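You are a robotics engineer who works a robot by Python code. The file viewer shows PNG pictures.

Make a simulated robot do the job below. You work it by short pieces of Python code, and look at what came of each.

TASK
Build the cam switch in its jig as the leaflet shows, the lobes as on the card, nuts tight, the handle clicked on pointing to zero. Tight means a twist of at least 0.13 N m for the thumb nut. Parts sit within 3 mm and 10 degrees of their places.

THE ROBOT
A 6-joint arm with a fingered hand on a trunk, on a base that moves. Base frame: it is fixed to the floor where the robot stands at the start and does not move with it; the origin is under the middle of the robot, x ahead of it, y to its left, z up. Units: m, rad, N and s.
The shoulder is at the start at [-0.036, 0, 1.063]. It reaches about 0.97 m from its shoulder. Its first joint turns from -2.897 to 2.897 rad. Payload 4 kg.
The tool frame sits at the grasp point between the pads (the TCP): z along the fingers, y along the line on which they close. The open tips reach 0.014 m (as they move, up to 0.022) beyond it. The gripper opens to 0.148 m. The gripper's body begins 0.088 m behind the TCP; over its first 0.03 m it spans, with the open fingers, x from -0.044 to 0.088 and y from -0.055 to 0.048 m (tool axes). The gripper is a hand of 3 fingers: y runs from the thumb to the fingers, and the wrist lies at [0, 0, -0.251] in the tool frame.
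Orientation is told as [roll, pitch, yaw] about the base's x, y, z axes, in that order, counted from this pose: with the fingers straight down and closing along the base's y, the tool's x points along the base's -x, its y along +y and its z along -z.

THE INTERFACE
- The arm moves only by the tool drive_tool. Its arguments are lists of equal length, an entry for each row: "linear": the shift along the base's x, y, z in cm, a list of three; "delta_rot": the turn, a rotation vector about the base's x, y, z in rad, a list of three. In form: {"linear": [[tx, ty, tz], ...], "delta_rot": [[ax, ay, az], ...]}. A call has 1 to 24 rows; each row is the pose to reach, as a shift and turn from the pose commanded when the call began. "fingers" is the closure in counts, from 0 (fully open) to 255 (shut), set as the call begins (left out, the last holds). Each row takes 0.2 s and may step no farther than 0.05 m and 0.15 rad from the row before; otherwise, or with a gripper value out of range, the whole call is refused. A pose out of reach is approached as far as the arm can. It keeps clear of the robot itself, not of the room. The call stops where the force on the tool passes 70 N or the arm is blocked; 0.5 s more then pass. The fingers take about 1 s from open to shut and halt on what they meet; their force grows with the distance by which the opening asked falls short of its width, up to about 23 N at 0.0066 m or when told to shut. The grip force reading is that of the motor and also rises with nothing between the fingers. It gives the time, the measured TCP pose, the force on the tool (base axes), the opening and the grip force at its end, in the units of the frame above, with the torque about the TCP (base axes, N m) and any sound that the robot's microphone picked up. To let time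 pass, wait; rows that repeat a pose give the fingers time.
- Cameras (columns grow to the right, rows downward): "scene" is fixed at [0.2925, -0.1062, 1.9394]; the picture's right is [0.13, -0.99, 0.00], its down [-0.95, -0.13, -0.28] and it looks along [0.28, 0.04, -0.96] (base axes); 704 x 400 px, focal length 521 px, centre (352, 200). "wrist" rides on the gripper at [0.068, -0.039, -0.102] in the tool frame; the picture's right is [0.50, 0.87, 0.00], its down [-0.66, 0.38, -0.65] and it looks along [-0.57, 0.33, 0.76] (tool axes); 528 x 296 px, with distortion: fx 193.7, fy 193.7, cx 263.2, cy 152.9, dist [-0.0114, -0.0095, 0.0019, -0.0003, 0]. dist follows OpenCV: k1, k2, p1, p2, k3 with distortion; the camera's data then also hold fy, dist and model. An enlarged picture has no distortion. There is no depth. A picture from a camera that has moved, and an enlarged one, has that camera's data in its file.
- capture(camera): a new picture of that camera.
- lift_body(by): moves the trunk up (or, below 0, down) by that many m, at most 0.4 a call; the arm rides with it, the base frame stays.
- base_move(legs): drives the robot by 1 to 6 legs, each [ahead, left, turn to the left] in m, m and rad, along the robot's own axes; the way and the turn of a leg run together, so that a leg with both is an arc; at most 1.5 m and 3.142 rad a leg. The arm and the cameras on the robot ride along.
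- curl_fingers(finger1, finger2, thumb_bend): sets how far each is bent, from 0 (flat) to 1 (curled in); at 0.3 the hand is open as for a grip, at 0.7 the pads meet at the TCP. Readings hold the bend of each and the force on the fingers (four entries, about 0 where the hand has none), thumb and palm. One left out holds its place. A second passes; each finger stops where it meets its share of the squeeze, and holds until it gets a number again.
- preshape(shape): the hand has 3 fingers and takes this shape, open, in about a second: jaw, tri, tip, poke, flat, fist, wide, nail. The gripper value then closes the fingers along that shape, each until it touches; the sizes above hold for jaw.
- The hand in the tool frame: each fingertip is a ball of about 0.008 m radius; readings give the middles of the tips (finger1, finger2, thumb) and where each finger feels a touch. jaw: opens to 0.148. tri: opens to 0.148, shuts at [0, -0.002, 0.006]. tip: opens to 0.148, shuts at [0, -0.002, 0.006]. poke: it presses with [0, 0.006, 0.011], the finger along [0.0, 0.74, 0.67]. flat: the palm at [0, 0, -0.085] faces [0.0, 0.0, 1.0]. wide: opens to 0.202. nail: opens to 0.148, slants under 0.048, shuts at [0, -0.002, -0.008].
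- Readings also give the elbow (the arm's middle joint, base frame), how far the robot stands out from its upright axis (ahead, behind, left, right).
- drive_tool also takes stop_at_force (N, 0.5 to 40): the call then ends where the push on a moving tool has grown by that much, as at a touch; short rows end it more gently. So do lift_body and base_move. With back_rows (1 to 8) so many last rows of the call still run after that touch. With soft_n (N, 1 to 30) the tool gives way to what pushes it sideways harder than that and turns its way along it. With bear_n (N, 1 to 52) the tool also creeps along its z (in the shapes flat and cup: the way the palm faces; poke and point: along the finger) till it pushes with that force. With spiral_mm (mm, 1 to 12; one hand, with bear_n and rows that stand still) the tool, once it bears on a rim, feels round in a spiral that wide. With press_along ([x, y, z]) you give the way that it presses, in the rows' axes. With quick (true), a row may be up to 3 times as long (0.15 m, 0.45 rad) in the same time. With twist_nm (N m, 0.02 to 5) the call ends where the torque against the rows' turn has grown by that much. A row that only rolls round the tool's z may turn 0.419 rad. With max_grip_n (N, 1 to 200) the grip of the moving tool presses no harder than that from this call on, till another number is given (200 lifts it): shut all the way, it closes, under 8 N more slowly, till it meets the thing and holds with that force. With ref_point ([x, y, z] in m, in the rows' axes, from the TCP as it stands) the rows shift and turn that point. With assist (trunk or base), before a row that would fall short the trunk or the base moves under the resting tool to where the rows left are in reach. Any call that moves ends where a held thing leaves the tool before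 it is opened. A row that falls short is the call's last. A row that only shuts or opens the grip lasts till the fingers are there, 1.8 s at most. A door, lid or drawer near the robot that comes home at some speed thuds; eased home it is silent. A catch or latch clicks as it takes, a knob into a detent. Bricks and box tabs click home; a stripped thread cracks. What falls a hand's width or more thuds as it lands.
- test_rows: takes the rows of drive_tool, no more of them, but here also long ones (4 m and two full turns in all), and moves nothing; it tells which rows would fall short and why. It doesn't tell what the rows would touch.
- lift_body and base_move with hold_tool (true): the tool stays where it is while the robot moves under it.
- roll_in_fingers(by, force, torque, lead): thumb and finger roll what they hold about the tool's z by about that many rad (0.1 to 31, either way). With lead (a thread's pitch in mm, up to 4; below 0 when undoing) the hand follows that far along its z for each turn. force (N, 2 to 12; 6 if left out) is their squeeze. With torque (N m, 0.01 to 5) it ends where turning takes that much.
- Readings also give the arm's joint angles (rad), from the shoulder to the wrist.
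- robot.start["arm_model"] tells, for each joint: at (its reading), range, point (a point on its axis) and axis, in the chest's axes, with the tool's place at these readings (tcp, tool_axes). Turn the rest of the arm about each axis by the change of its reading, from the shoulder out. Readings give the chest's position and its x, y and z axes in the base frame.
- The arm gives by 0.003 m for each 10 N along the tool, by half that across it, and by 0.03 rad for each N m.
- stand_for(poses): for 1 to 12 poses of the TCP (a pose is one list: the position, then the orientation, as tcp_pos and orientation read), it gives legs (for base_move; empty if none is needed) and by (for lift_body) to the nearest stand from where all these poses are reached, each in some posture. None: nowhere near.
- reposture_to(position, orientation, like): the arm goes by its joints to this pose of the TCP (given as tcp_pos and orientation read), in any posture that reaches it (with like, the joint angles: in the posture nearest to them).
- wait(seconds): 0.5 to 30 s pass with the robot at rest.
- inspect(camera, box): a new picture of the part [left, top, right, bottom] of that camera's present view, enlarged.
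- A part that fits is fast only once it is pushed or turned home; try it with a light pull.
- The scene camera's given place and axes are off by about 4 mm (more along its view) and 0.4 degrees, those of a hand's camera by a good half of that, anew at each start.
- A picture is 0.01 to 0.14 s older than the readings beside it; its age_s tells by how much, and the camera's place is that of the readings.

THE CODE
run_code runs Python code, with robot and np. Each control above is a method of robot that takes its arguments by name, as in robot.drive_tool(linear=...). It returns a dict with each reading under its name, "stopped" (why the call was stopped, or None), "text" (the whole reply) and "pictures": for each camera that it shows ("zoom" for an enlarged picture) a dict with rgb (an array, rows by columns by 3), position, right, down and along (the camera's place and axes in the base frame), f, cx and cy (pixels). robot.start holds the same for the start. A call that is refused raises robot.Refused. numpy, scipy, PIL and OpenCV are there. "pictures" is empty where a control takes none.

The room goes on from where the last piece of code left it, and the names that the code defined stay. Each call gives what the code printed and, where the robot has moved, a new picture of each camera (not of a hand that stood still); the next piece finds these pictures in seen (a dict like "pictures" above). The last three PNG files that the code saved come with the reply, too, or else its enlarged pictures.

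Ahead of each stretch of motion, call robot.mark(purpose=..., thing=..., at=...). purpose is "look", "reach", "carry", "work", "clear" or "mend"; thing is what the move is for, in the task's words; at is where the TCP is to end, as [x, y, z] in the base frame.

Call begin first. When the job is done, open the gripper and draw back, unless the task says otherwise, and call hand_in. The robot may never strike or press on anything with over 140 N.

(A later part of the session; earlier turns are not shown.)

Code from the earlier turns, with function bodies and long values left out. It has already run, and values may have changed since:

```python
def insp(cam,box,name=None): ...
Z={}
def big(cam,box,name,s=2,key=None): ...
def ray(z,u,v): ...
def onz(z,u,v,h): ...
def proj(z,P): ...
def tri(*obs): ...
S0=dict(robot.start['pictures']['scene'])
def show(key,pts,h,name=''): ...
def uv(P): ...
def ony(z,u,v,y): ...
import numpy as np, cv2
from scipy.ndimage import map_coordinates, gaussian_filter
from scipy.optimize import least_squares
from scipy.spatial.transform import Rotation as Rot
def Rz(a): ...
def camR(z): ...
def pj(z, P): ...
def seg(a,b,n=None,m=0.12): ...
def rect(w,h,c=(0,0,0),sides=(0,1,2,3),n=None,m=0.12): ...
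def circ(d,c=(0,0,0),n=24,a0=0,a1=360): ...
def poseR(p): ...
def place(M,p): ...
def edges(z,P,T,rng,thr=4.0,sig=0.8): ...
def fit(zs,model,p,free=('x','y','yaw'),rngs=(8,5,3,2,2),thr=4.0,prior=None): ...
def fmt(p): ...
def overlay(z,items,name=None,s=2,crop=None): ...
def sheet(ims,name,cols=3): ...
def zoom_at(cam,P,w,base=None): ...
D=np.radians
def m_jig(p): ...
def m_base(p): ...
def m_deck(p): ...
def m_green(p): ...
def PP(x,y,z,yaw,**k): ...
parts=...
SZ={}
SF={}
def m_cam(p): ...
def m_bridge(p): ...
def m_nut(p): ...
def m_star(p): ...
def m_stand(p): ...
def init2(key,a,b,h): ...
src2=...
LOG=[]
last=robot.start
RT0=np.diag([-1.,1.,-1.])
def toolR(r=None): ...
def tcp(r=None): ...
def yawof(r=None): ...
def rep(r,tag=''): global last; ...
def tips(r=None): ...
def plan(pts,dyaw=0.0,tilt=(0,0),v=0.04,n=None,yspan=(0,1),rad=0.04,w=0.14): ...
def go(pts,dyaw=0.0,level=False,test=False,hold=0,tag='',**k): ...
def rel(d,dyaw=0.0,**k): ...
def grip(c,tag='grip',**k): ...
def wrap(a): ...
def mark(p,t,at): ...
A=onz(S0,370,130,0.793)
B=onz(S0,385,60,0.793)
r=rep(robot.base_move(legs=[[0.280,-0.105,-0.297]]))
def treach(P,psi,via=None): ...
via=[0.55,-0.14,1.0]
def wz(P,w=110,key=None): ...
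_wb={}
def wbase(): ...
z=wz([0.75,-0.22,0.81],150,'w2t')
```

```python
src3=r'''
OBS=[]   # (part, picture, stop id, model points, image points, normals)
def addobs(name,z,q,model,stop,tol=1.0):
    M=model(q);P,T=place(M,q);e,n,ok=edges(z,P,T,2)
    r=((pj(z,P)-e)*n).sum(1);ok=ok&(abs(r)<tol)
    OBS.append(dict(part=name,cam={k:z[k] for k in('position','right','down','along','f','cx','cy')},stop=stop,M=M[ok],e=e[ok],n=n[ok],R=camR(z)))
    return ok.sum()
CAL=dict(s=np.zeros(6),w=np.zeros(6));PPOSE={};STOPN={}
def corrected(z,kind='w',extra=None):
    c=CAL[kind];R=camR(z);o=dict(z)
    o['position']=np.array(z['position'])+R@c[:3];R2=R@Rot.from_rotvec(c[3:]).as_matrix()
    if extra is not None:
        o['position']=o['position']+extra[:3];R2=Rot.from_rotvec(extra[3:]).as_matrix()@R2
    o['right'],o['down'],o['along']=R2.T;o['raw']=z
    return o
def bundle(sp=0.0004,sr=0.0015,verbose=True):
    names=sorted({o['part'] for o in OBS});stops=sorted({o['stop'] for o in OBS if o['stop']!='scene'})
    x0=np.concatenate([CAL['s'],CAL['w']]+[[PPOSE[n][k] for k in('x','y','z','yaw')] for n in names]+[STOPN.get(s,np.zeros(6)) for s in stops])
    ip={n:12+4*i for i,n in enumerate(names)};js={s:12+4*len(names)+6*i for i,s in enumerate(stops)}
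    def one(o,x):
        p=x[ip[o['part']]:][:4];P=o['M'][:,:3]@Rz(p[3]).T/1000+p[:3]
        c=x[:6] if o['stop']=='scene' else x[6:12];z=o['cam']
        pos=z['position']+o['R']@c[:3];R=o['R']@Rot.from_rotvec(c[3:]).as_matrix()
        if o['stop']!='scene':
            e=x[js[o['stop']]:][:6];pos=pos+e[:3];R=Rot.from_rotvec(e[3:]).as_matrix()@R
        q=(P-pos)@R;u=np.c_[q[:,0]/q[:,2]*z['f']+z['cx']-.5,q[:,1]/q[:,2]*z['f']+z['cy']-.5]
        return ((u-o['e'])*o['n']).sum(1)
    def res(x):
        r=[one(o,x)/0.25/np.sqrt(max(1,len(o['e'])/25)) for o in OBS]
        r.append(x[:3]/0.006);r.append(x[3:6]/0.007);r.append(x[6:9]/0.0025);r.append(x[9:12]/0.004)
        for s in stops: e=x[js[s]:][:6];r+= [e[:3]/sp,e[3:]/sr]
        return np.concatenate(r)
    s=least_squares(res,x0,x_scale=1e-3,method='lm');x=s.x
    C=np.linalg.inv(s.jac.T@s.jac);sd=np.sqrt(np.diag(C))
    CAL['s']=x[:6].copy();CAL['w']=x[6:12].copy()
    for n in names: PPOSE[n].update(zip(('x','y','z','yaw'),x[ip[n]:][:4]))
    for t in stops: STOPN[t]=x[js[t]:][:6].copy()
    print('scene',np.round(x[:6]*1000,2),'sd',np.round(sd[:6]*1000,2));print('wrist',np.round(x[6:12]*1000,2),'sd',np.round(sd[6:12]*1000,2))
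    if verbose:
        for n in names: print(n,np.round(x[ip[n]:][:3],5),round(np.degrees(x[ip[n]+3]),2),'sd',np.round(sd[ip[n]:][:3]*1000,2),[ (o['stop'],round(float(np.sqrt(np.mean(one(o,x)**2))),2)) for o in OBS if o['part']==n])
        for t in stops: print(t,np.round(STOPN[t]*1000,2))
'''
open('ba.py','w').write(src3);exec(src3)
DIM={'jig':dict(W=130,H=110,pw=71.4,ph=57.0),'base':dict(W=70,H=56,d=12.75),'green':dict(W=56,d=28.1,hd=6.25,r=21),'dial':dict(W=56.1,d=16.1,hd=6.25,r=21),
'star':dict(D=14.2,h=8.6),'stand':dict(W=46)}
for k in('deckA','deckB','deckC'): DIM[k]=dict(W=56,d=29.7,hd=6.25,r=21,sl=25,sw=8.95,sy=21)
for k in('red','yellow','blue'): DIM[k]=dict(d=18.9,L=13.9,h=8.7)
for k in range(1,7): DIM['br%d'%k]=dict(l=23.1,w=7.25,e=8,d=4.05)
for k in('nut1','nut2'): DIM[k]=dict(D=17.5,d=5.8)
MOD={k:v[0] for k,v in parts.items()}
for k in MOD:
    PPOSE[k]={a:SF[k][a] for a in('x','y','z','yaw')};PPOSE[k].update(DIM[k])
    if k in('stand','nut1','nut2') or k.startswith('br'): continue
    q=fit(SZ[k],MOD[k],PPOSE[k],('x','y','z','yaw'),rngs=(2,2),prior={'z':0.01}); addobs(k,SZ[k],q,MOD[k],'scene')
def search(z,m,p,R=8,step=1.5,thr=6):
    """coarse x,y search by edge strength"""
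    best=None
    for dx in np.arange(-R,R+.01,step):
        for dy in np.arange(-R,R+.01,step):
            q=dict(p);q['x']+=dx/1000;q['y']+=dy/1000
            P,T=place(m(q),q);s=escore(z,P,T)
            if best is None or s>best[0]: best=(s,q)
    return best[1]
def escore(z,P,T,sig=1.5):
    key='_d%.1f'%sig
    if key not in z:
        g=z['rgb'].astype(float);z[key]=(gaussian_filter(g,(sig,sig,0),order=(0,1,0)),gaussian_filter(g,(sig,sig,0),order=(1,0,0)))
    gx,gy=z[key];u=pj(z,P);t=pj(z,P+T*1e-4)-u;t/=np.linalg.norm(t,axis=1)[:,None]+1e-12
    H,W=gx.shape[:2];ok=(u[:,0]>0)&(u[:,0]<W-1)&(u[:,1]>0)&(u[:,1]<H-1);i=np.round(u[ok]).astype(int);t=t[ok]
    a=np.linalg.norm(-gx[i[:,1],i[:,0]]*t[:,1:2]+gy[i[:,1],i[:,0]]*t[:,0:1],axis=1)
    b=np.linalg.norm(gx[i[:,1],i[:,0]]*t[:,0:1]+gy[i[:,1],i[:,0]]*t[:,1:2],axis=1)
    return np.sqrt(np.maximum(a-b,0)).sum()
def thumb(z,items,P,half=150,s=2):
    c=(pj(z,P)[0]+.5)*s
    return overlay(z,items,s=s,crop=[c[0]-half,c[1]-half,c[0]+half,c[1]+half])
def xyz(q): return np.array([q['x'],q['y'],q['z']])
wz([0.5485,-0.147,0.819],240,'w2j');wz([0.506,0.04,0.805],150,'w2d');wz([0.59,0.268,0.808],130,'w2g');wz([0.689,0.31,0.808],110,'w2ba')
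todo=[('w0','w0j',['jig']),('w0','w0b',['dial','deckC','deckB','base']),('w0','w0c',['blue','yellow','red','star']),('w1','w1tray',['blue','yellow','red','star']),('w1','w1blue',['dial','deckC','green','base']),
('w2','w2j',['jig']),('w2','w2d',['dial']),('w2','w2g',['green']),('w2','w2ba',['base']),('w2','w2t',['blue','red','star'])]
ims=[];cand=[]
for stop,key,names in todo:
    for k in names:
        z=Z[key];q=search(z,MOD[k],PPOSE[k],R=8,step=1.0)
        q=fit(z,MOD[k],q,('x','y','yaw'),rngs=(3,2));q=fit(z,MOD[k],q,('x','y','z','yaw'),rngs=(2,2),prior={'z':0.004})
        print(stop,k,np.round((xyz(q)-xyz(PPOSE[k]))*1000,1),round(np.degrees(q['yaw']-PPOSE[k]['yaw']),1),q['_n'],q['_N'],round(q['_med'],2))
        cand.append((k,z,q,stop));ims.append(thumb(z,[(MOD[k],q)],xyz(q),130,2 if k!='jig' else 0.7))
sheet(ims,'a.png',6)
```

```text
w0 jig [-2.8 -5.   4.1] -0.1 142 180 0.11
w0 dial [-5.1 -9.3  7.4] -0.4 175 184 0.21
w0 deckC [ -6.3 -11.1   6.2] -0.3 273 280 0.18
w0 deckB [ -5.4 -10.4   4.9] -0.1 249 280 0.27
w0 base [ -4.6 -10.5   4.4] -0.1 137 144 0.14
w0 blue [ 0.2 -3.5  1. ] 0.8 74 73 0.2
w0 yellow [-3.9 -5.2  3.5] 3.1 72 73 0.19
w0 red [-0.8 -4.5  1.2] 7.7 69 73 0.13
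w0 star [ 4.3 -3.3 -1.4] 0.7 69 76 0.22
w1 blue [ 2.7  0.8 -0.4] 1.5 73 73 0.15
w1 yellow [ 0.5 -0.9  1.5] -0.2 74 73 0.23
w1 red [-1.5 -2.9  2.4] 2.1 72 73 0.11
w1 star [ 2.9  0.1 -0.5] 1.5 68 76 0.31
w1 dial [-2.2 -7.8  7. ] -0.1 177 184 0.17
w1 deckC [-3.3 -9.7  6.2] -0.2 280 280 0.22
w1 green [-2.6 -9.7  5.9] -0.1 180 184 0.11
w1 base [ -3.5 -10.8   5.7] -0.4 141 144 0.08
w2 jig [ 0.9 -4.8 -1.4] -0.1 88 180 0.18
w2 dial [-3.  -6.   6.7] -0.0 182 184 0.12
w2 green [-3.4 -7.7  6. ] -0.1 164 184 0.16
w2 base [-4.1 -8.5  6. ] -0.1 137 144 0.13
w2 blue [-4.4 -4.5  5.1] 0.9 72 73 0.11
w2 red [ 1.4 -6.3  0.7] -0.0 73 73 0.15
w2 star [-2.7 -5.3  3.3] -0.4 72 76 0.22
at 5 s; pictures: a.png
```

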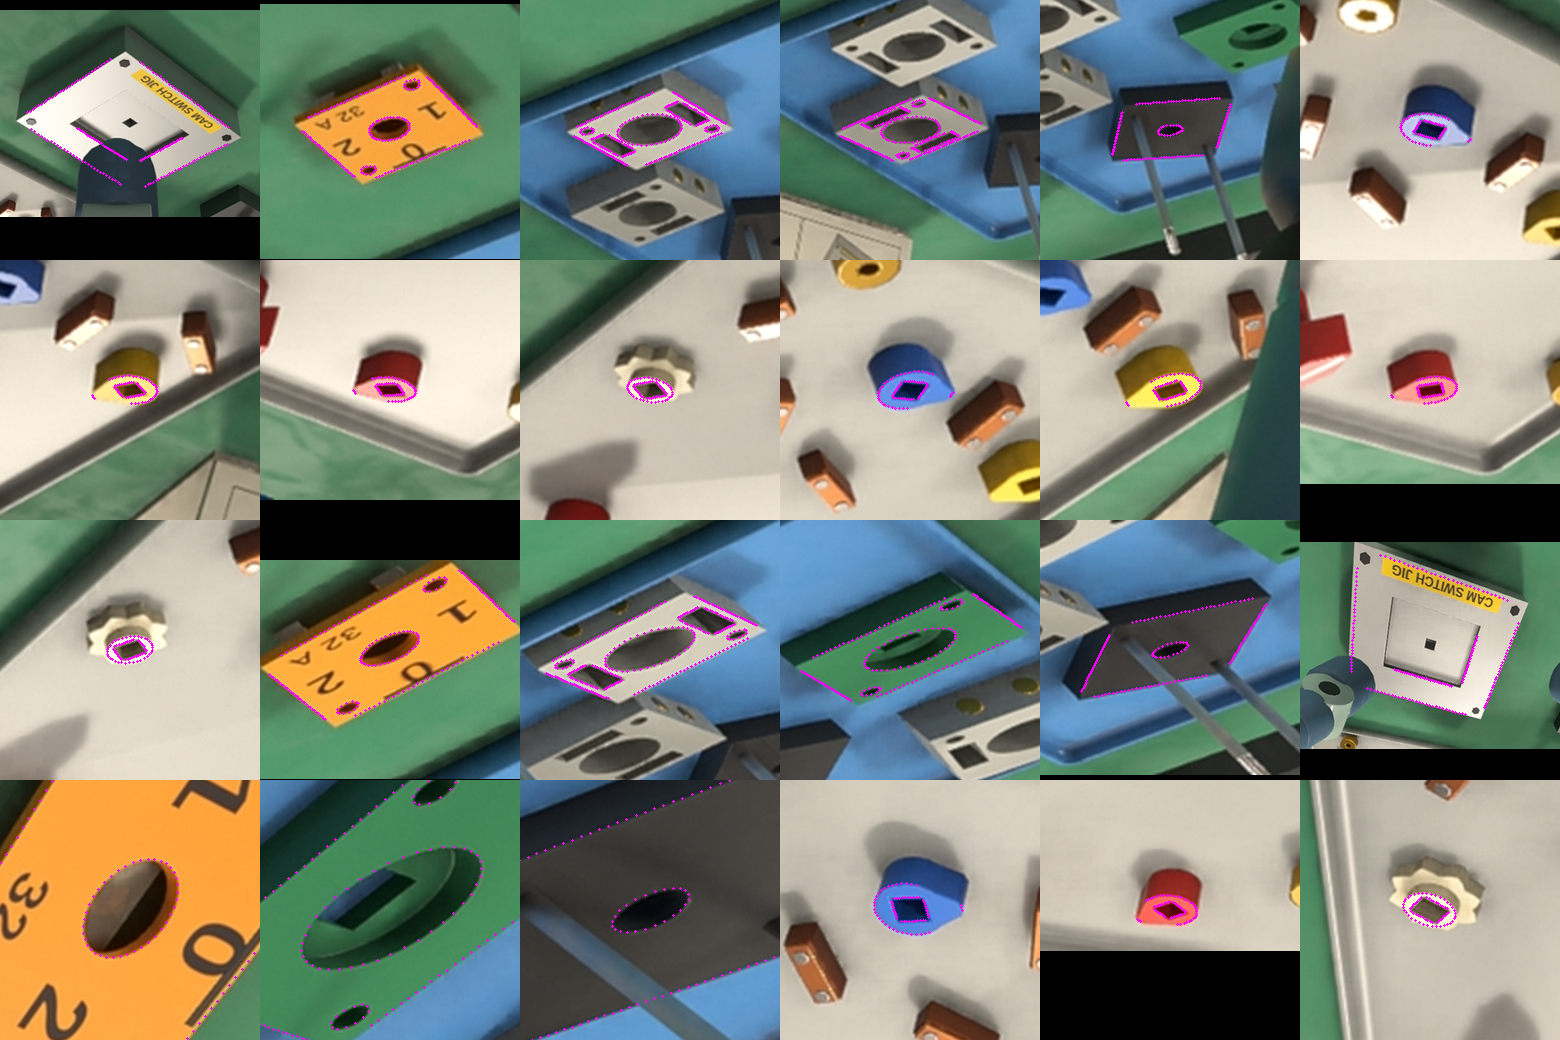

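```python
for i,(k,z,q,stop) in enumerate(cand):
    if k=='jig' and stop=='w2':
        p=dict(PPOSE[k]);p['z']+=0.0055
        q=search(z,MOD[k],p,R=8,step=1.0);q=fit(z,MOD[k],q,('x','y','z','yaw'),rngs=(5,3,2,2));print(fmt(q))
    addobs(k,z,q,MOD[k],stop)
bundle()
```

```text
x=0.54492 y=-0.14725 z=0.82475 yaw=-107.00d W=130.00 H=110.00 pw=71.40 ph=57.00 _n=172.00 _N=180.00 _med=0.08
scene [ 3.15  4.08  1.16  0.05  0.84 -1.7 ] sd [1.28 1.66 2.26 0.8  0.7  1.27]
wrist [ 0.12 -0.83 -1.3  -1.14  1.09 -3.08] sd [1.05 1.77 1.9  0.97 1.21 1.31]
base [0.6828 0.3028 0.813 ] -141.0 sd [1.7  1.02 2.35] [('scene', 0.27), ('w0', 0.27), ('w1', 0.22), ('w2', 0.28)]
blue [ 0.7095 -0.207   0.8137] 92.5 sd [1.24 1.02 2.33] [('scene', 0.21), ('w0', 0.33), ('w1', 0.28), ('w2', 0.21)]
deckA [0.6138 0.3625 0.8187] -113.46 sd [1.78 1.09 2.52] [('scene', 0.11)]
deckB [0.6875 0.2079 0.8183] -190.38 sd [1.6  1.02 2.34] [('scene', 0.11), ('w0', 0.37)]
deckC [0.6202 0.1482 0.8184] -102.41 sd [1.54 1.02 2.33] [('scene', 0.11), ('w0', 0.32), ('w1', 0.28)]
dial [0.5016 0.0377 0.8113] -19.49 sd [1.44 1.04 2.33] [('scene', 0.2), ('w0', 0.38), ('w1', 0.35), ('w2', 0.24)]
green [0.5844 0.2612 0.8133] -15.88 sd [1.66 1.03 2.34] [('scene', 0.17), ('w1', 0.26), ('w2', 0.25)]
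jig [ 0.5438 -0.1471  0.8248] -106.85 sd [1.28 1.03 2.32] [('scene', 0.18), ('w0', 0.2), ('w2', 0.14)]
red [ 0.8783 -0.2187  0.8134] -58.97 sd [1.24 1.06 2.34] [('scene', 0.2), ('w0', 0.31), ('w1', 0.17), ('w2', 0.24)]
star [ 0.7446 -0.2913  0.8119] 45.3 sd [1.18 1.02 2.33] [('scene', 0.18), ('w0', 0.32), ('w1', 0.37), ('w2', 0.31)]
yellow [ 0.7465 -0.1431  0.8137] -42.18 sd [1.29 1.02 2.33] [('scene', 0.17), ('w0', 0.26), ('w1', 0.31)]
w0 [ 0.13  0.05  0.3   0.51 -0.17  0.43]
w1 [-0.23 -0.31  0.15  0.11 -0.34  0.32]
w2 [ 0.12  0.27 -0.44 -0.56  0.59 -0.32]
at 5 s; pictures: none, as the robot has not moved
```

```python
B=PPOSE['base'];tg=[B['x'],B['y'],0.862]
mark('reach','base plate',tg)
go([[tg[0],tg[1],0.955],tg],dyaw=B['yaw']+np.pi/2-yawof(),level=True,yspan=(0,0.7),rad=0.05)
print(np.array(tg)-tcp(),tips())
def look(k,w=None,p=None,R=3,free=('x','y','z','yaw'),stop=None,pr=0.003,P=None):
    p=p or PPOSE[k];size={'jig':150,'base':100}.get(k,85 if k[:4] in('deck','gree','dial') else 40)
    b=wbase();dist=(xyz(p)-b['position'])@b['along']
    w=w or float(np.clip(size/1000/dist*193.7*1.6,88,400))
    z=wz(xyz(p) if P is None else P,w);zc=corrected(z)
    q=search(zc,MOD[k],p,R=R,step=0.5 if R<=3 else 1.0)
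    q=fit(zc,MOD[k],q,tuple(f for f in free if f!='z'),rngs=(4,3));q=fit(zc,MOD[k],q,free,rngs=(3,2,2),prior={'z':pr} if 'z' in free else None)
    print(k,'d(mm)',np.round((xyz(q)-xyz(p))*1000,2),'dyaw %.2f'%np.degrees(q['yaw']-p['yaw']),'at',np.round(xyz(q),5),'%.2f'%np.degrees(q['yaw']),'n',q['_n'],q['_N'],round(q['_med'],2))
    if stop: addobs2(k,z,zc,q,MOD[k],stop)
    return q,zc
def addobs2(name,z,zc,q,model,stop,tol=1.0):
    n=addobs(name,zc,q,model,stop,tol)
    OBS[-1]['cam']={k:z[k] for k in('position','right','down','along','f','cx','cy')};OBS[-1]['R']=camR(z)
ims=[]
for k in('base','deckA','deckB','green'):
    q,zc=look(k);cand.append((k,zc,q,'w3'));ims.append(overlay(zc,[(MOD[k],q)],s=1.33))
sheet(ims,'a.png',2)
```

```text
t=8.9 stop: None | tcp [0.6818, 0.3019, 0.8619] ori(deg) [  0.11   0.   -51.28] F [0.0, 0.1, 0.2] M [-0.01, 0.03, -0.03] | w 0.0842 gf 0.1 ff [0.0, 0.1, 0.0, 0.0, 0.0, 0.1] J7 0.19
   > joints allow a turn about the tool's z of: [2.793, -3.142]
[0.0011 0.0009 0.0001] [[ 42.8  25.1   6.3]
 [-42.3  25.    6. ]
 [ -0.5 -49.7   5.6]]
base d(mm) [-0.73 -0.5  -0.87] dyaw 0.05 at [0.6821 0.3023 0.8122] -140.95 n 93 144 0.22
deckA d(mm) [-0.43  0.02 -1.6 ] dyaw -0.00 at [0.6134 0.3625 0.8171] -113.47 n 120 280 0.16
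deckB d(mm) [-0.41 -0.16 -1.63] dyaw 0.01 at [0.6871 0.2078 0.8167] -190.37 n 191 280 0.17
green d(mm) [-0.39 -0.12 -1.43] dyaw 0.00 at [0.584  0.2611 0.8119] -15.88 n 101 184 0.1
at 9 s; pictures: scene, wrist, a.png
```

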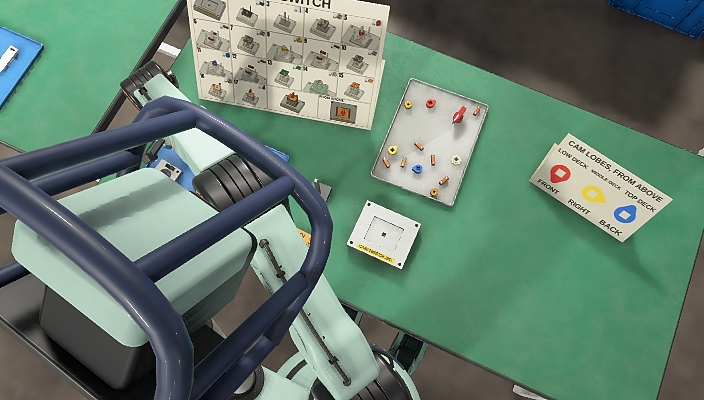

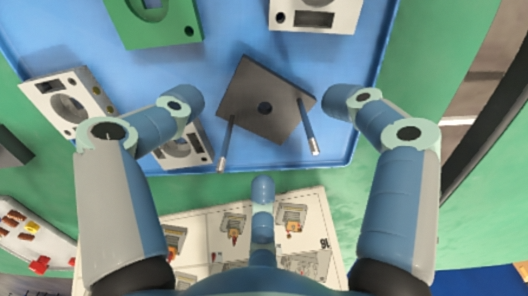

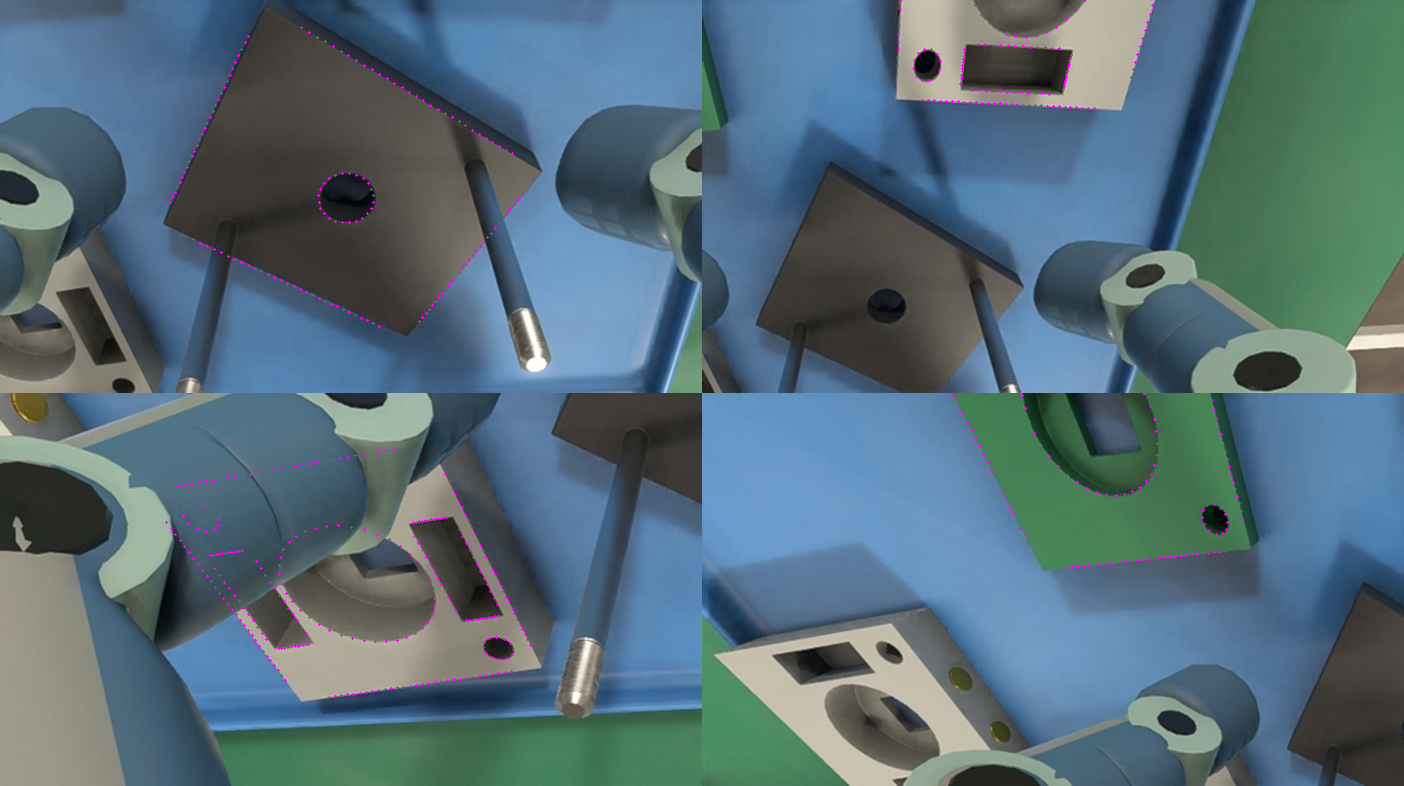

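```python
for k,zc,q,s in cand[-3:]: addobs2(k,zc['raw'],zc,q,MOD[k],'w3')
p=dict(PPOSE['deckC']);p['z']-=0.0015
q,zc=look('deckC',p=p,stop='w3')
p=dict(PPOSE['base']);p['z']-=0.0015
q,zb=look('base',p=p,w=190)
q2=fit(zb,m_base,q,('x','y','yaw','W','H','d'),rngs=(3,2,2));print(fmt(q2))
overlay(zb,[(m_base,q2)],'a.png',s=2.667)
bundle()
```

```text
deckC d(mm) [-0.35 -0.24 -0.21] dyaw 0.06 at [0.6198 0.148  0.8166] -102.34 n 208 280 0.19
base d(mm) [-0.71 -0.49  0.6 ] dyaw 0.06 at [0.6822 0.3023 0.8121] -140.95 n 93 144 0.22
x=0.68204 y=0.30252 z=0.81214 yaw=-140.97d W=70.11 H=55.50 d=12.54 _n=128.00 _N=144.00 _med=0.10
scene [ 2.91  3.92  1.38 -0.55  1.04 -1.93] sd [1.18 1.27 2.24 0.72 0.59 0.95]
wrist [ 0.19 -1.06 -1.51 -1.29  0.87 -3.3 ] sd [0.98 1.62 1.82 0.84 0.98 1.06]
base [0.6824 0.3028 0.8125] -141.0 sd [1.04 0.79 2.32] [('scene', 0.28), ('w0', 0.27), ('w1', 0.22), ('w2', 0.28)]
blue [ 0.7091 -0.2071  0.8133] 92.52 sd [0.73 0.77 2.32] [('scene', 0.21), ('w0', 0.33), ('w1', 0.28), ('w2', 0.21)]
deckA [0.6134 0.3626 0.8179] -113.46 sd [1.09 0.83 2.33] [('scene', 0.12), ('w3', 0.26)]
deckB [0.687  0.2079 0.8178] -190.39 sd [0.97 0.79 2.32] [('scene', 0.12), ('w0', 0.37), ('w3', 0.26)]
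deckC [0.6197 0.1482 0.8178] -102.39 sd [0.93 0.83 2.32] [('scene', 0.11), ('w0', 0.32), ('w1', 0.28), ('w3', 0.27)]
dial [0.5012 0.0377 0.8108] -19.48 sd [0.86 0.9  2.32] [('scene', 0.2), ('w0', 0.38), ('w1', 0.35), ('w2', 0.24)]
green [0.5839 0.2611 0.8128] -15.9 sd [1.01 0.85 2.32] [('scene', 0.16), ('w1', 0.26), ('w2', 0.26), ('w3', 0.2)]
jig [ 0.5434 -0.1472  0.8244] -106.84 sd [0.76 0.87 2.32] [('scene', 0.17), ('w0', 0.2), ('w2', 0.14)]
red [ 0.8779 -0.2187  0.813 ] -58.95 sd [0.74 0.69 2.33] [('scene', 0.2), ('w0', 0.31), ('w1', 0.17), ('w2', 0.24)]
star [ 0.7442 -0.2914  0.8115] 45.32 sd [0.7  0.75 2.33] [('scene', 0.18), ('w0', 0.32), ('w1', 0.37), ('w2', 0.31)]
yellow [ 0.7461 -0.1431  0.8133] -42.17 sd [0.76 0.75 2.32] [('scene', 0.17), ('w0', 0.26), ('w1', 0.31)]
w0 [0.12 0.08 0.07 0.41 0.38 0.59]
w1 [-0.2  -0.31 -0.07  0.05  0.11  0.44]
w2 [ 0.07  0.19 -0.82 -0.57  1.03 -0.2 ]
w3 [ 0.03  0.05  0.84 -0.76 -1.25 -0.4 ]
at 9 s; pictures: a.png
```

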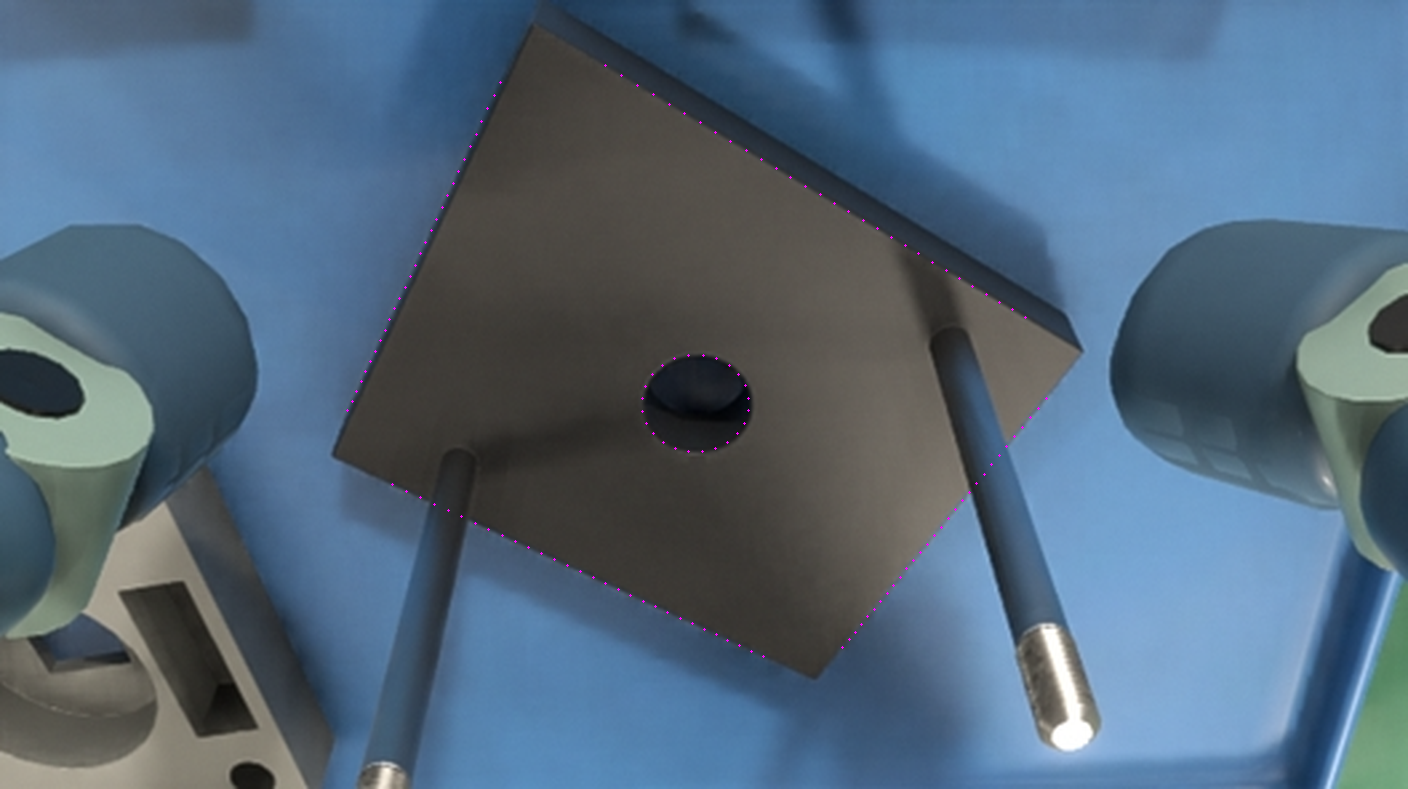

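```python
def zfit(z,q,M,z0,rngs=(6,4,3,2)):
    """height (mm, against the top face) of the outline M of a part at pose q"""
    m=lambda p: M+np.array([0,0,p['h'],0,0,0])
    r=fit(z,m,dict(q,h=z0),('h',),rngs=rngs);return round(r['h'],2),r['_n'],r['_N']
q=[c for c in [q2]][0]
for s in range(4): print('base bottom',s,zfit(zb,q2,rect(70,56,sides=(s,)),-10))
mrod=lambda p: circ(p['d2'],(p['sg']*21+p['a'],p['sg']*21+p['b'],p['h']),16)
for sg in(1,-1):
    zz=corrected(wz(place(mrod(dict(d2=3,sg=sg,a=0,b=0,h=67)),q2)[0].mean(0),88))
    best=max(np.arange(62,74,0.5),key=lambda h:escore(zz,*place(mrod(dict(d2=3,sg=sg,a=0,b=0,h=h)),q2)))
    r=fit(zz,mrod,dict(q2,d2=3,sg=sg,a=0,b=0,h=best),('h','d2','a'),rngs=(4,3,2));print('rod',sg,r['h'],r['d2'],r['a'],r['_n'])
q,zc=look('deckC')
for s in range(4): print('deck bottom',s,zfit(zc,q,rect(56,56,sides=(s,)),-15))
print('pocket',zfit(zc,q,circ(29.7,n=60),-11))
zg=corrected(Z['w1blue']);qg=fit(zg,m_green,PPOSE['green'],rngs=(3,2))
for s in range(4): print('green bottom',s,zfit(zg,qg,rect(56,56,sides=(s,)),-10,(3,2)))
qg=fit(zg,m_green,PPOSE['dial'],rngs=(3,2))
for s in range(4): print('dial bottom',s,zfit(zg,qg,rect(56,56,sides=(s,)),-4,(3,2)))
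zg=corrected(Z['w0j']);qg=fit(zg,m_jig,PPOSE['jig'],rngs=(3,2))
for s in range(2): print('jig bottom',s,zfit(zg,qg,rect(130,110,sides=(s,)),-26))
print('jig floor',zfit(zg,qg,rect(8.7,8.7),-6,(4,3,2)))
zg=corrected(Z['w2t'])
for k in('blue','red'):
    qg=fit(zg,m_cam,PPOSE[k],rngs=(4,3,2));a=np.degrees(np.pi-qg['yaw']);print(k,zfit(zg,qg,circ(19,n=12,a0=a-30,a1=a+30),-10,(4,3,2)))
z=insp('wrist',[60,40,468,269]);z['tcp']=tcp();Z['hand110']=z;overlay(z,[],'a.png',s=2.667)
```

```text
base bottom 0 (np.float64(-9.3), 30, 30)
base bottom 1 (np.float64(-1.63), 30, 30)
numpy/_core/fromnumeric.py:3860: RuntimeWarning: Mean of empty slice.
  return _methods._mean(a, axis=axis, dtype=dtype,
numpy/_core/_methods.py:144: RuntimeWarning: invalid value encountered in scalar divide
  ret = ret.dtype.type(ret / rcount)
base bottom 2 (np.float64(-10.0), 0, 30)
base bottom 3 (np.float64(-10.39), 1, 30)
rod 1 67.45979166389834 2.927302972573027 -0.1289825072786482 13
rod -1 67.39320386409267 3.0450017886198677 -0.21955305441024336 15
deckC d(mm) [-0.11  0.08 -0.95] dyaw 0.05 at [0.6196 0.1483 0.8168] -102.34 n 209 280 0.18
deck bottom 0 (np.float64(-14.67), 30, 30)
deck bottom 1 (np.float64(-15.35), 3, 30)
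deck bottom 2 (np.float64(-15.8), 2, 30)
deck bottom 3 (np.float64(-14.84), 28, 30)
pocket (np.float64(-11.19), 14, 60)
green bottom 0 (np.float64(-9.76), 30, 30)
green bottom 1 (np.float64(0.69), 30, 30)
green bottom 2 (np.float64(-10.97), 12, 30)
green bottom 3 (np.float64(-3.28), 30, 30)
dial bottom 0 (np.float64(-3.63), 30, 30)
dial bottom 1 (np.float64(4.68), 30, 30)
dial bottom 2 (np.float64(-4.86), 6, 30)
dial bottom 3 (np.float64(1.21), 30, 30)
jig bottom 0 (np.float64(-25.55), 30, 30)
jig bottom 1 (np.float64(-26.0), 0, 30)
jig floor (np.float64(-5.94), 32, 32)
blue (np.float64(-10.66), 12, 12)
red (np.float64(-10.67), 12, 12)
at 9 s; pictures: a.png
```

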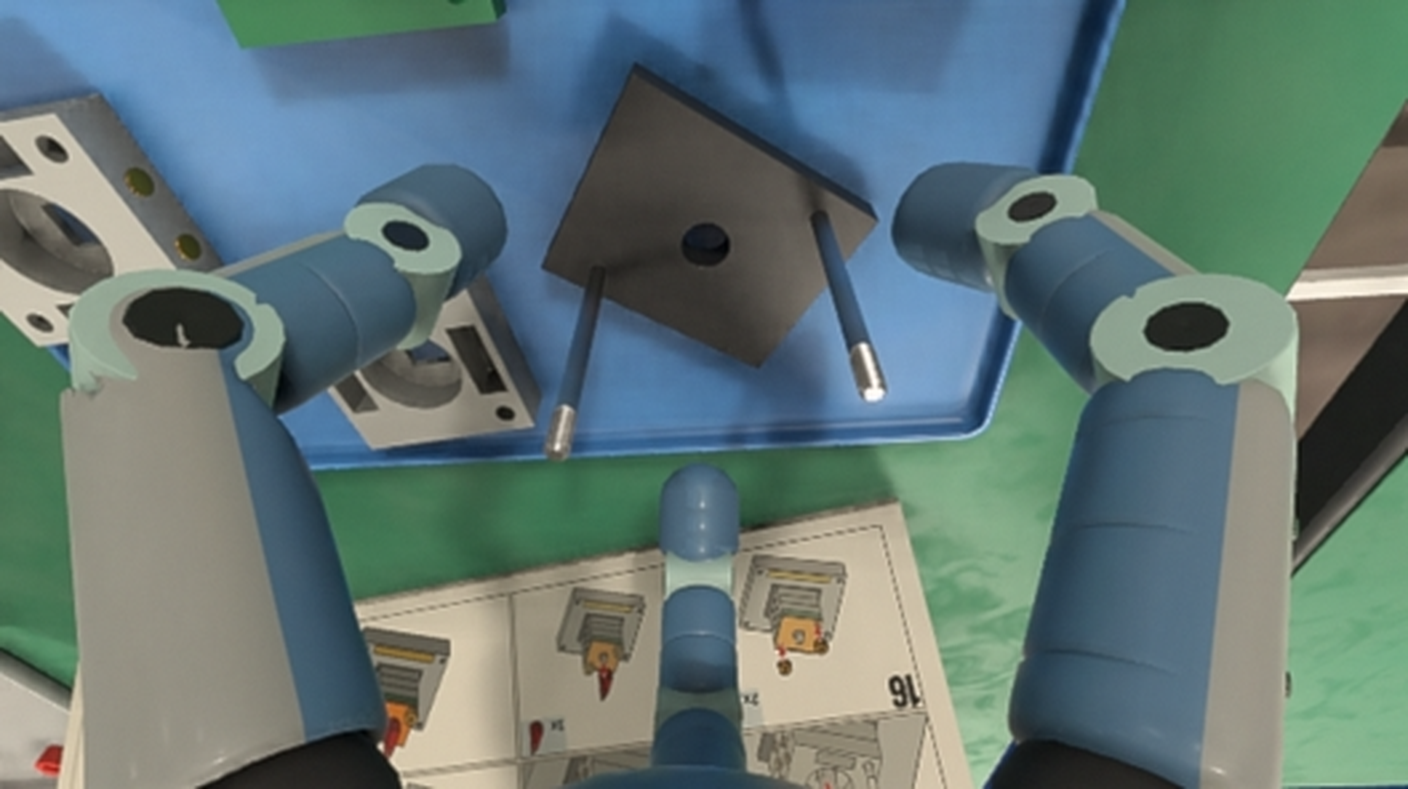

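```python
# camera axes in the tool frame (nominal): azimuth -30 deg, pitched in
def tool_of(z):
    """tool rotation and origin that belong to a raw wrist picture"""
    z=z.get('raw',z);R=camR(z)@RCT.T
    return R,np.array(z['position'])-R@PCT
az=D(-30);al=np.array([-np.cos(az)*0.6543,-np.sin(az)*0.6543,0.7562]);al/=np.linalg.norm(al);rt=np.array([0.5,np.sqrt(3)/2,0]);RCT=np.array([rt,np.cross(al,rt),al]).T
PCT=np.array([0.068,-0.039,-0.102])
for key in('w2j','w1tray','hand110'):
    z=Z[key];R=camR(z)@RCT.T;print(key,R.T@(z['position']-z['tcp']),np.degrees(Rot.from_matrix(R@RT0.T).as_euler('xyz')))
zc=corrected(Z['hand110']);zc['s']=2.6667
Rt,Ot=tool_of(zc);Ot=tcp()
def fing(u,v,ang,h):
    o,d=ray(zc,u,v);o=Rt.T@(o-Ot);d=Rt.T@d
    e=np.array([np.cos(ang),np.sin(ang),0]);n=np.array([-e[1],e[0],0]);n*=np.sign(n@o)
    t=(h-o@n)/(d@n);P=o+d*t;return round(P@e*1000,1),round(P[2]*1000,1)
for h in(0.008,0.009,0.010):
    print(h,'f1 DIP',fing(1032,207,D(30),h),'PIP',fing(1186,327,D(30),h),'th DIP',fing(405,235,D(-90),h),'PIP',fing(183,318,D(-90),h))
print('f1 outline',[fing(u,v,D(30),0) for u,v in[(892,220),(905,180),(935,164),(1020,168),(900,250),(945,278),(990,290),(1010,290),(1090,390),(1110,215),(1195,272)]])
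print('th outline',[fing(u,v,D(-90),0) for u,v in[(507,228),(490,185),(440,165),(420,168),(362,202),(490,265),(445,305),(400,345),(280,410),(340,228),(215,272)]])
# widths of finger 2
for u0,u1,v,zz,r in[(660,739,505,0.003,0.049),(664,735,625,-0.03,0.055),(653,742,750,-0.06,0.055)]:
    P=Ot+Rt@np.array([-r*0.866,r*0.5,zz]);dist=(P-zc['position'])@zc['along'];print((u1-u0)/2.6667/zc['f']*dist*1000)
```

```text
w2j [ 0.0676 -0.0403 -0.1015] [ -0.2684  -0.1692 -29.9717]
w1tray [ 0.068  -0.0392 -0.1008] [ -0.0489   0.0209 -17.4987]
hand110 [ 0.0675 -0.0401 -0.1004] [  0.0403   0.0921 -51.2343]
0.008 f1 DIP (np.float64(62.2), np.float64(-9.0)) PIP (np.float64(65.7), np.float64(-43.0)) th DIP (np.float64(56.4), np.float64(-13.2)) PIP (np.float64(69.0), np.float64(-44.4))
0.009 f1 DIP (np.float64(61.8), np.float64(-10.5)) PIP (np.float64(65.3), np.float64(-43.9)) th DIP (np.float64(56.2), np.float64(-14.6)) PIP (np.float64(68.6), np.float64(-45.3))
0.01 f1 DIP (np.float64(61.5), np.float64(-12.0)) PIP (np.float64(64.8), np.float64(-44.9)) th DIP (np.float64(55.9), np.float64(-16.1)) PIP (np.float64(68.1), np.float64(-46.2))
f1 outline [(np.float64(44.1), np.float64(19.4)), (np.float64(50.0), np.float64(32.3)), (np.float64(56.6), np.float64(32.7)), (np.float64(68.1), np.float64(16.3)), (np.float64(43.0), np.float64(8.0)), (np.float64(47.5), np.float64(-5.9)), (np.float64(52.5), np.float64(-13.7)), (np.float64(54.9), np.float64(-15.6)), (np.float64(56.0), np.float64(-40.0)), (np.float64(72.6), np.float64(-8.1)), (np.float64(74.6), np.float64(-26.9))]
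th outline [(np.float64(44.5), np.float64(14.9)), (np.float64(51.2), np.float64(27.6)), (np.float64(61.0), np.float64(25.7)), (np.float64(63.4), np.float64(21.0)), (np.float64(66.9), np.float64(1.9)), (np.float64(44.3), np.float64(0.7)), (np.float64(47.7), np.float64(-14.9)), (np.float64(50.4), np.float64(-27.3)), (np.float64(58.0), np.float64(-45.3)), (np.float64(66.7), np.float64(-7.4)), (np.float64(74.2), np.float64(-27.4))]
20.187257812816313
15.808942773272351
16.65898275555268
at 9 s; pictures: none, as the robot has not moved
```

```python
r=robot.capture(camera='wrist');print(r.keys());print(r['text']);print(r['pictures']['wrist']['position'],Z['hand110']['position'],tcp())
print(Z['w2j']['position'],Z['w2t']['position'],Z['w2j']['tcp'])
print(seen['wrist']['position'],seen['wrist']['age_s'])
```

```text
dict_keys(['stopped', 'text', 'taken', 'pictures'])
taken
[0.6083 0.3293 0.9624] [0.6083 0.3293 0.9624] [0.6818 0.3019 0.8619]
[ 0.4568 -0.1184  1.0707] [ 0.4568 -0.1184  1.0707] [ 0.5355 -0.1178  0.9692]
[0.6083 0.3293 0.9624] 0.027
at 9 s; pictures: none, as the robot has not moved
```

```python
B=PPOSE['base'];tg=np.array([0.6823,0.3025,0.824])
mark('reach','base plate',[tg[0],tg[1],0.8165])
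r=go([tg],dyaw=B['yaw']+np.pi/2-yawof(),v=0.02)
print(list(r['pictures'].keys()),r['pictures']['wrist']['position'] if r['pictures'] else None, wbase()['position'])
r=rel([0,0,-0.012],n=6,stop_at_force=2.0)
print(r['pictures']['wrist']['position'] if r['pictures'] else None, wbase()['position']);print(tips())
```

```text
t=9.9 stop: None | tcp [0.6821, 0.3048, 0.8241] ori(deg) [  0.17   0.06 -50.65] F [0.6, 0.0, -0.8] M [0.01, -0.02, 0.05] | w 0.0842 gf 0.0 ff [0.0, 0.1, 0.0, 0.1, 0.0, 0.1] J7 0.185
   > joints allow a turn about the tool's z of: [2.793, -3.142]
[] None [0.6102 0.3303 0.9268]
 t=11.3 stop: stopped in row 5: the force on the tool changed by as much as was asked; the commanded pose now lies on the row's line, as far along as the tool got | tcp [0.6827, 0.304, 0.8193] ori(deg) [  0.23   0.17 -50.65] F [0.7, 0.6, -0.9] M [0.01, -0.06, -0.03] | w 0.0847 gf 0.1 ff [0.1, 0.2, 0.0, 0.0, 0.1, 0.0] J7 0.185
   > joints allow a turn about the tool's z of: [2.793, -3.142]
   > stopped in row 5: the force on the tool changed by as much as was asked; the commanded pose now lies on the row's line, as far along as the tool got
None [0.6097 0.3294 0.9218]
[[ 44.3  25.6   6.5]
 [-42.3  25.    6. ]
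 [ -0.5 -49.7   5.6]]
at 11 s; pictures: scene, wrist
```

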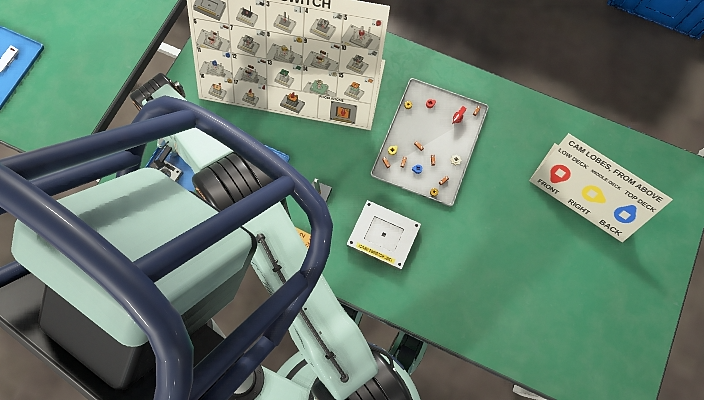

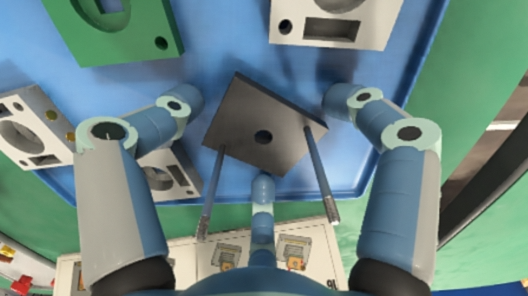

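```python
q,zb=look('base',w=230)
overlay(zb,[(m_base,q)],'a.png',s=2.667)
Rt,Ot=tool_of(zb);print('tool from picture',Ot,'plate in tool',Rt.T@(xyz(q)-Ot)*1000, 'cam-tcp',Rt.T@(zb['raw']['position']-tcp())*1000)
for k in('deckA','green','deckC'): look(k)
print(last['text'])
z=insp('wrist',[290,60,410,150]);overlay(z,[],'b.png',s=2.667)
z=insp('wrist',[215,150,315,230]);overlay(z,[],'c.png',s=2.667)
```

```text
base d(mm) [ 0.86 -0.37  1.28] dyaw -0.07 at [0.6832 0.3024 0.8137] -141.07 n 124 144 0.13
tool from picture [0.683  0.3017 0.8198] plate in tool [0.4484 0.5931 6.0637] cam-tcp [  66.0069  -40.1894 -102.51  ]
deckA d(mm) [ 0.41 -0.02  1.91] dyaw 0.02 at [0.6138 0.3626 0.8198] -113.44 n 138 280 0.17
green d(mm) [0.35 0.04 1.85] dyaw -0.02 at [0.5843 0.2612 0.8146] -15.92 n 106 184 0.14
deckC d(mm) [ 0.31 -0.12  1.59] dyaw 0.06 at [0.62   0.1481 0.8194] -102.33 n 205 280 0.17
clock: 11.3
tcp_pos: [0.6827, 0.304, 0.8193]
orientation: [0.004, 0.003, -0.884]
contact_force: [0.7, 0.6, -0.9]
moment: [0.01, -0.06, -0.03]
grip_width: 0.0847
grip_force: 0.1
shape: jaw
bend: [0.47, 0.47, 0.47]
finger forces: [0.1, 0.2, 0.0, 0.0, 0.1, 0.0]
fingertips: [[0.0443, 0.0256, 0.0065], [-0.0423, 0.025, 0.006], [-0.0005, -0.0497, 0.0056]]
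joint angles: [-1.072, 0.888, 0.0, 1.229, -0.187, 0.946, 0.185]
elbow: [0.4823, 0.077, 1.2414]
joints allow a turn about the tool's z of: [2.793, -3.142]
trunk travel left (down, up): [-0.215, 0.102]
robot x, y, heading: [0.2581, -0.1416, -0.305]
stands out: [0.35, 0.305, 0.628, 0.26]
chest position: [0.1954, -0.1234, 1.0699]
chest axes: [[0.9396, -0.2954, -0.1729], [0.3, 0.954, 0.0001], [0.1649, -0.0519, 0.9849]]
stopped in row 5: the force on the tool changed by as much as was asked; the commanded pose now lies on the row's line, as far along as the tool got
at 11 s; pictures: a.png, b.png, c.png
```

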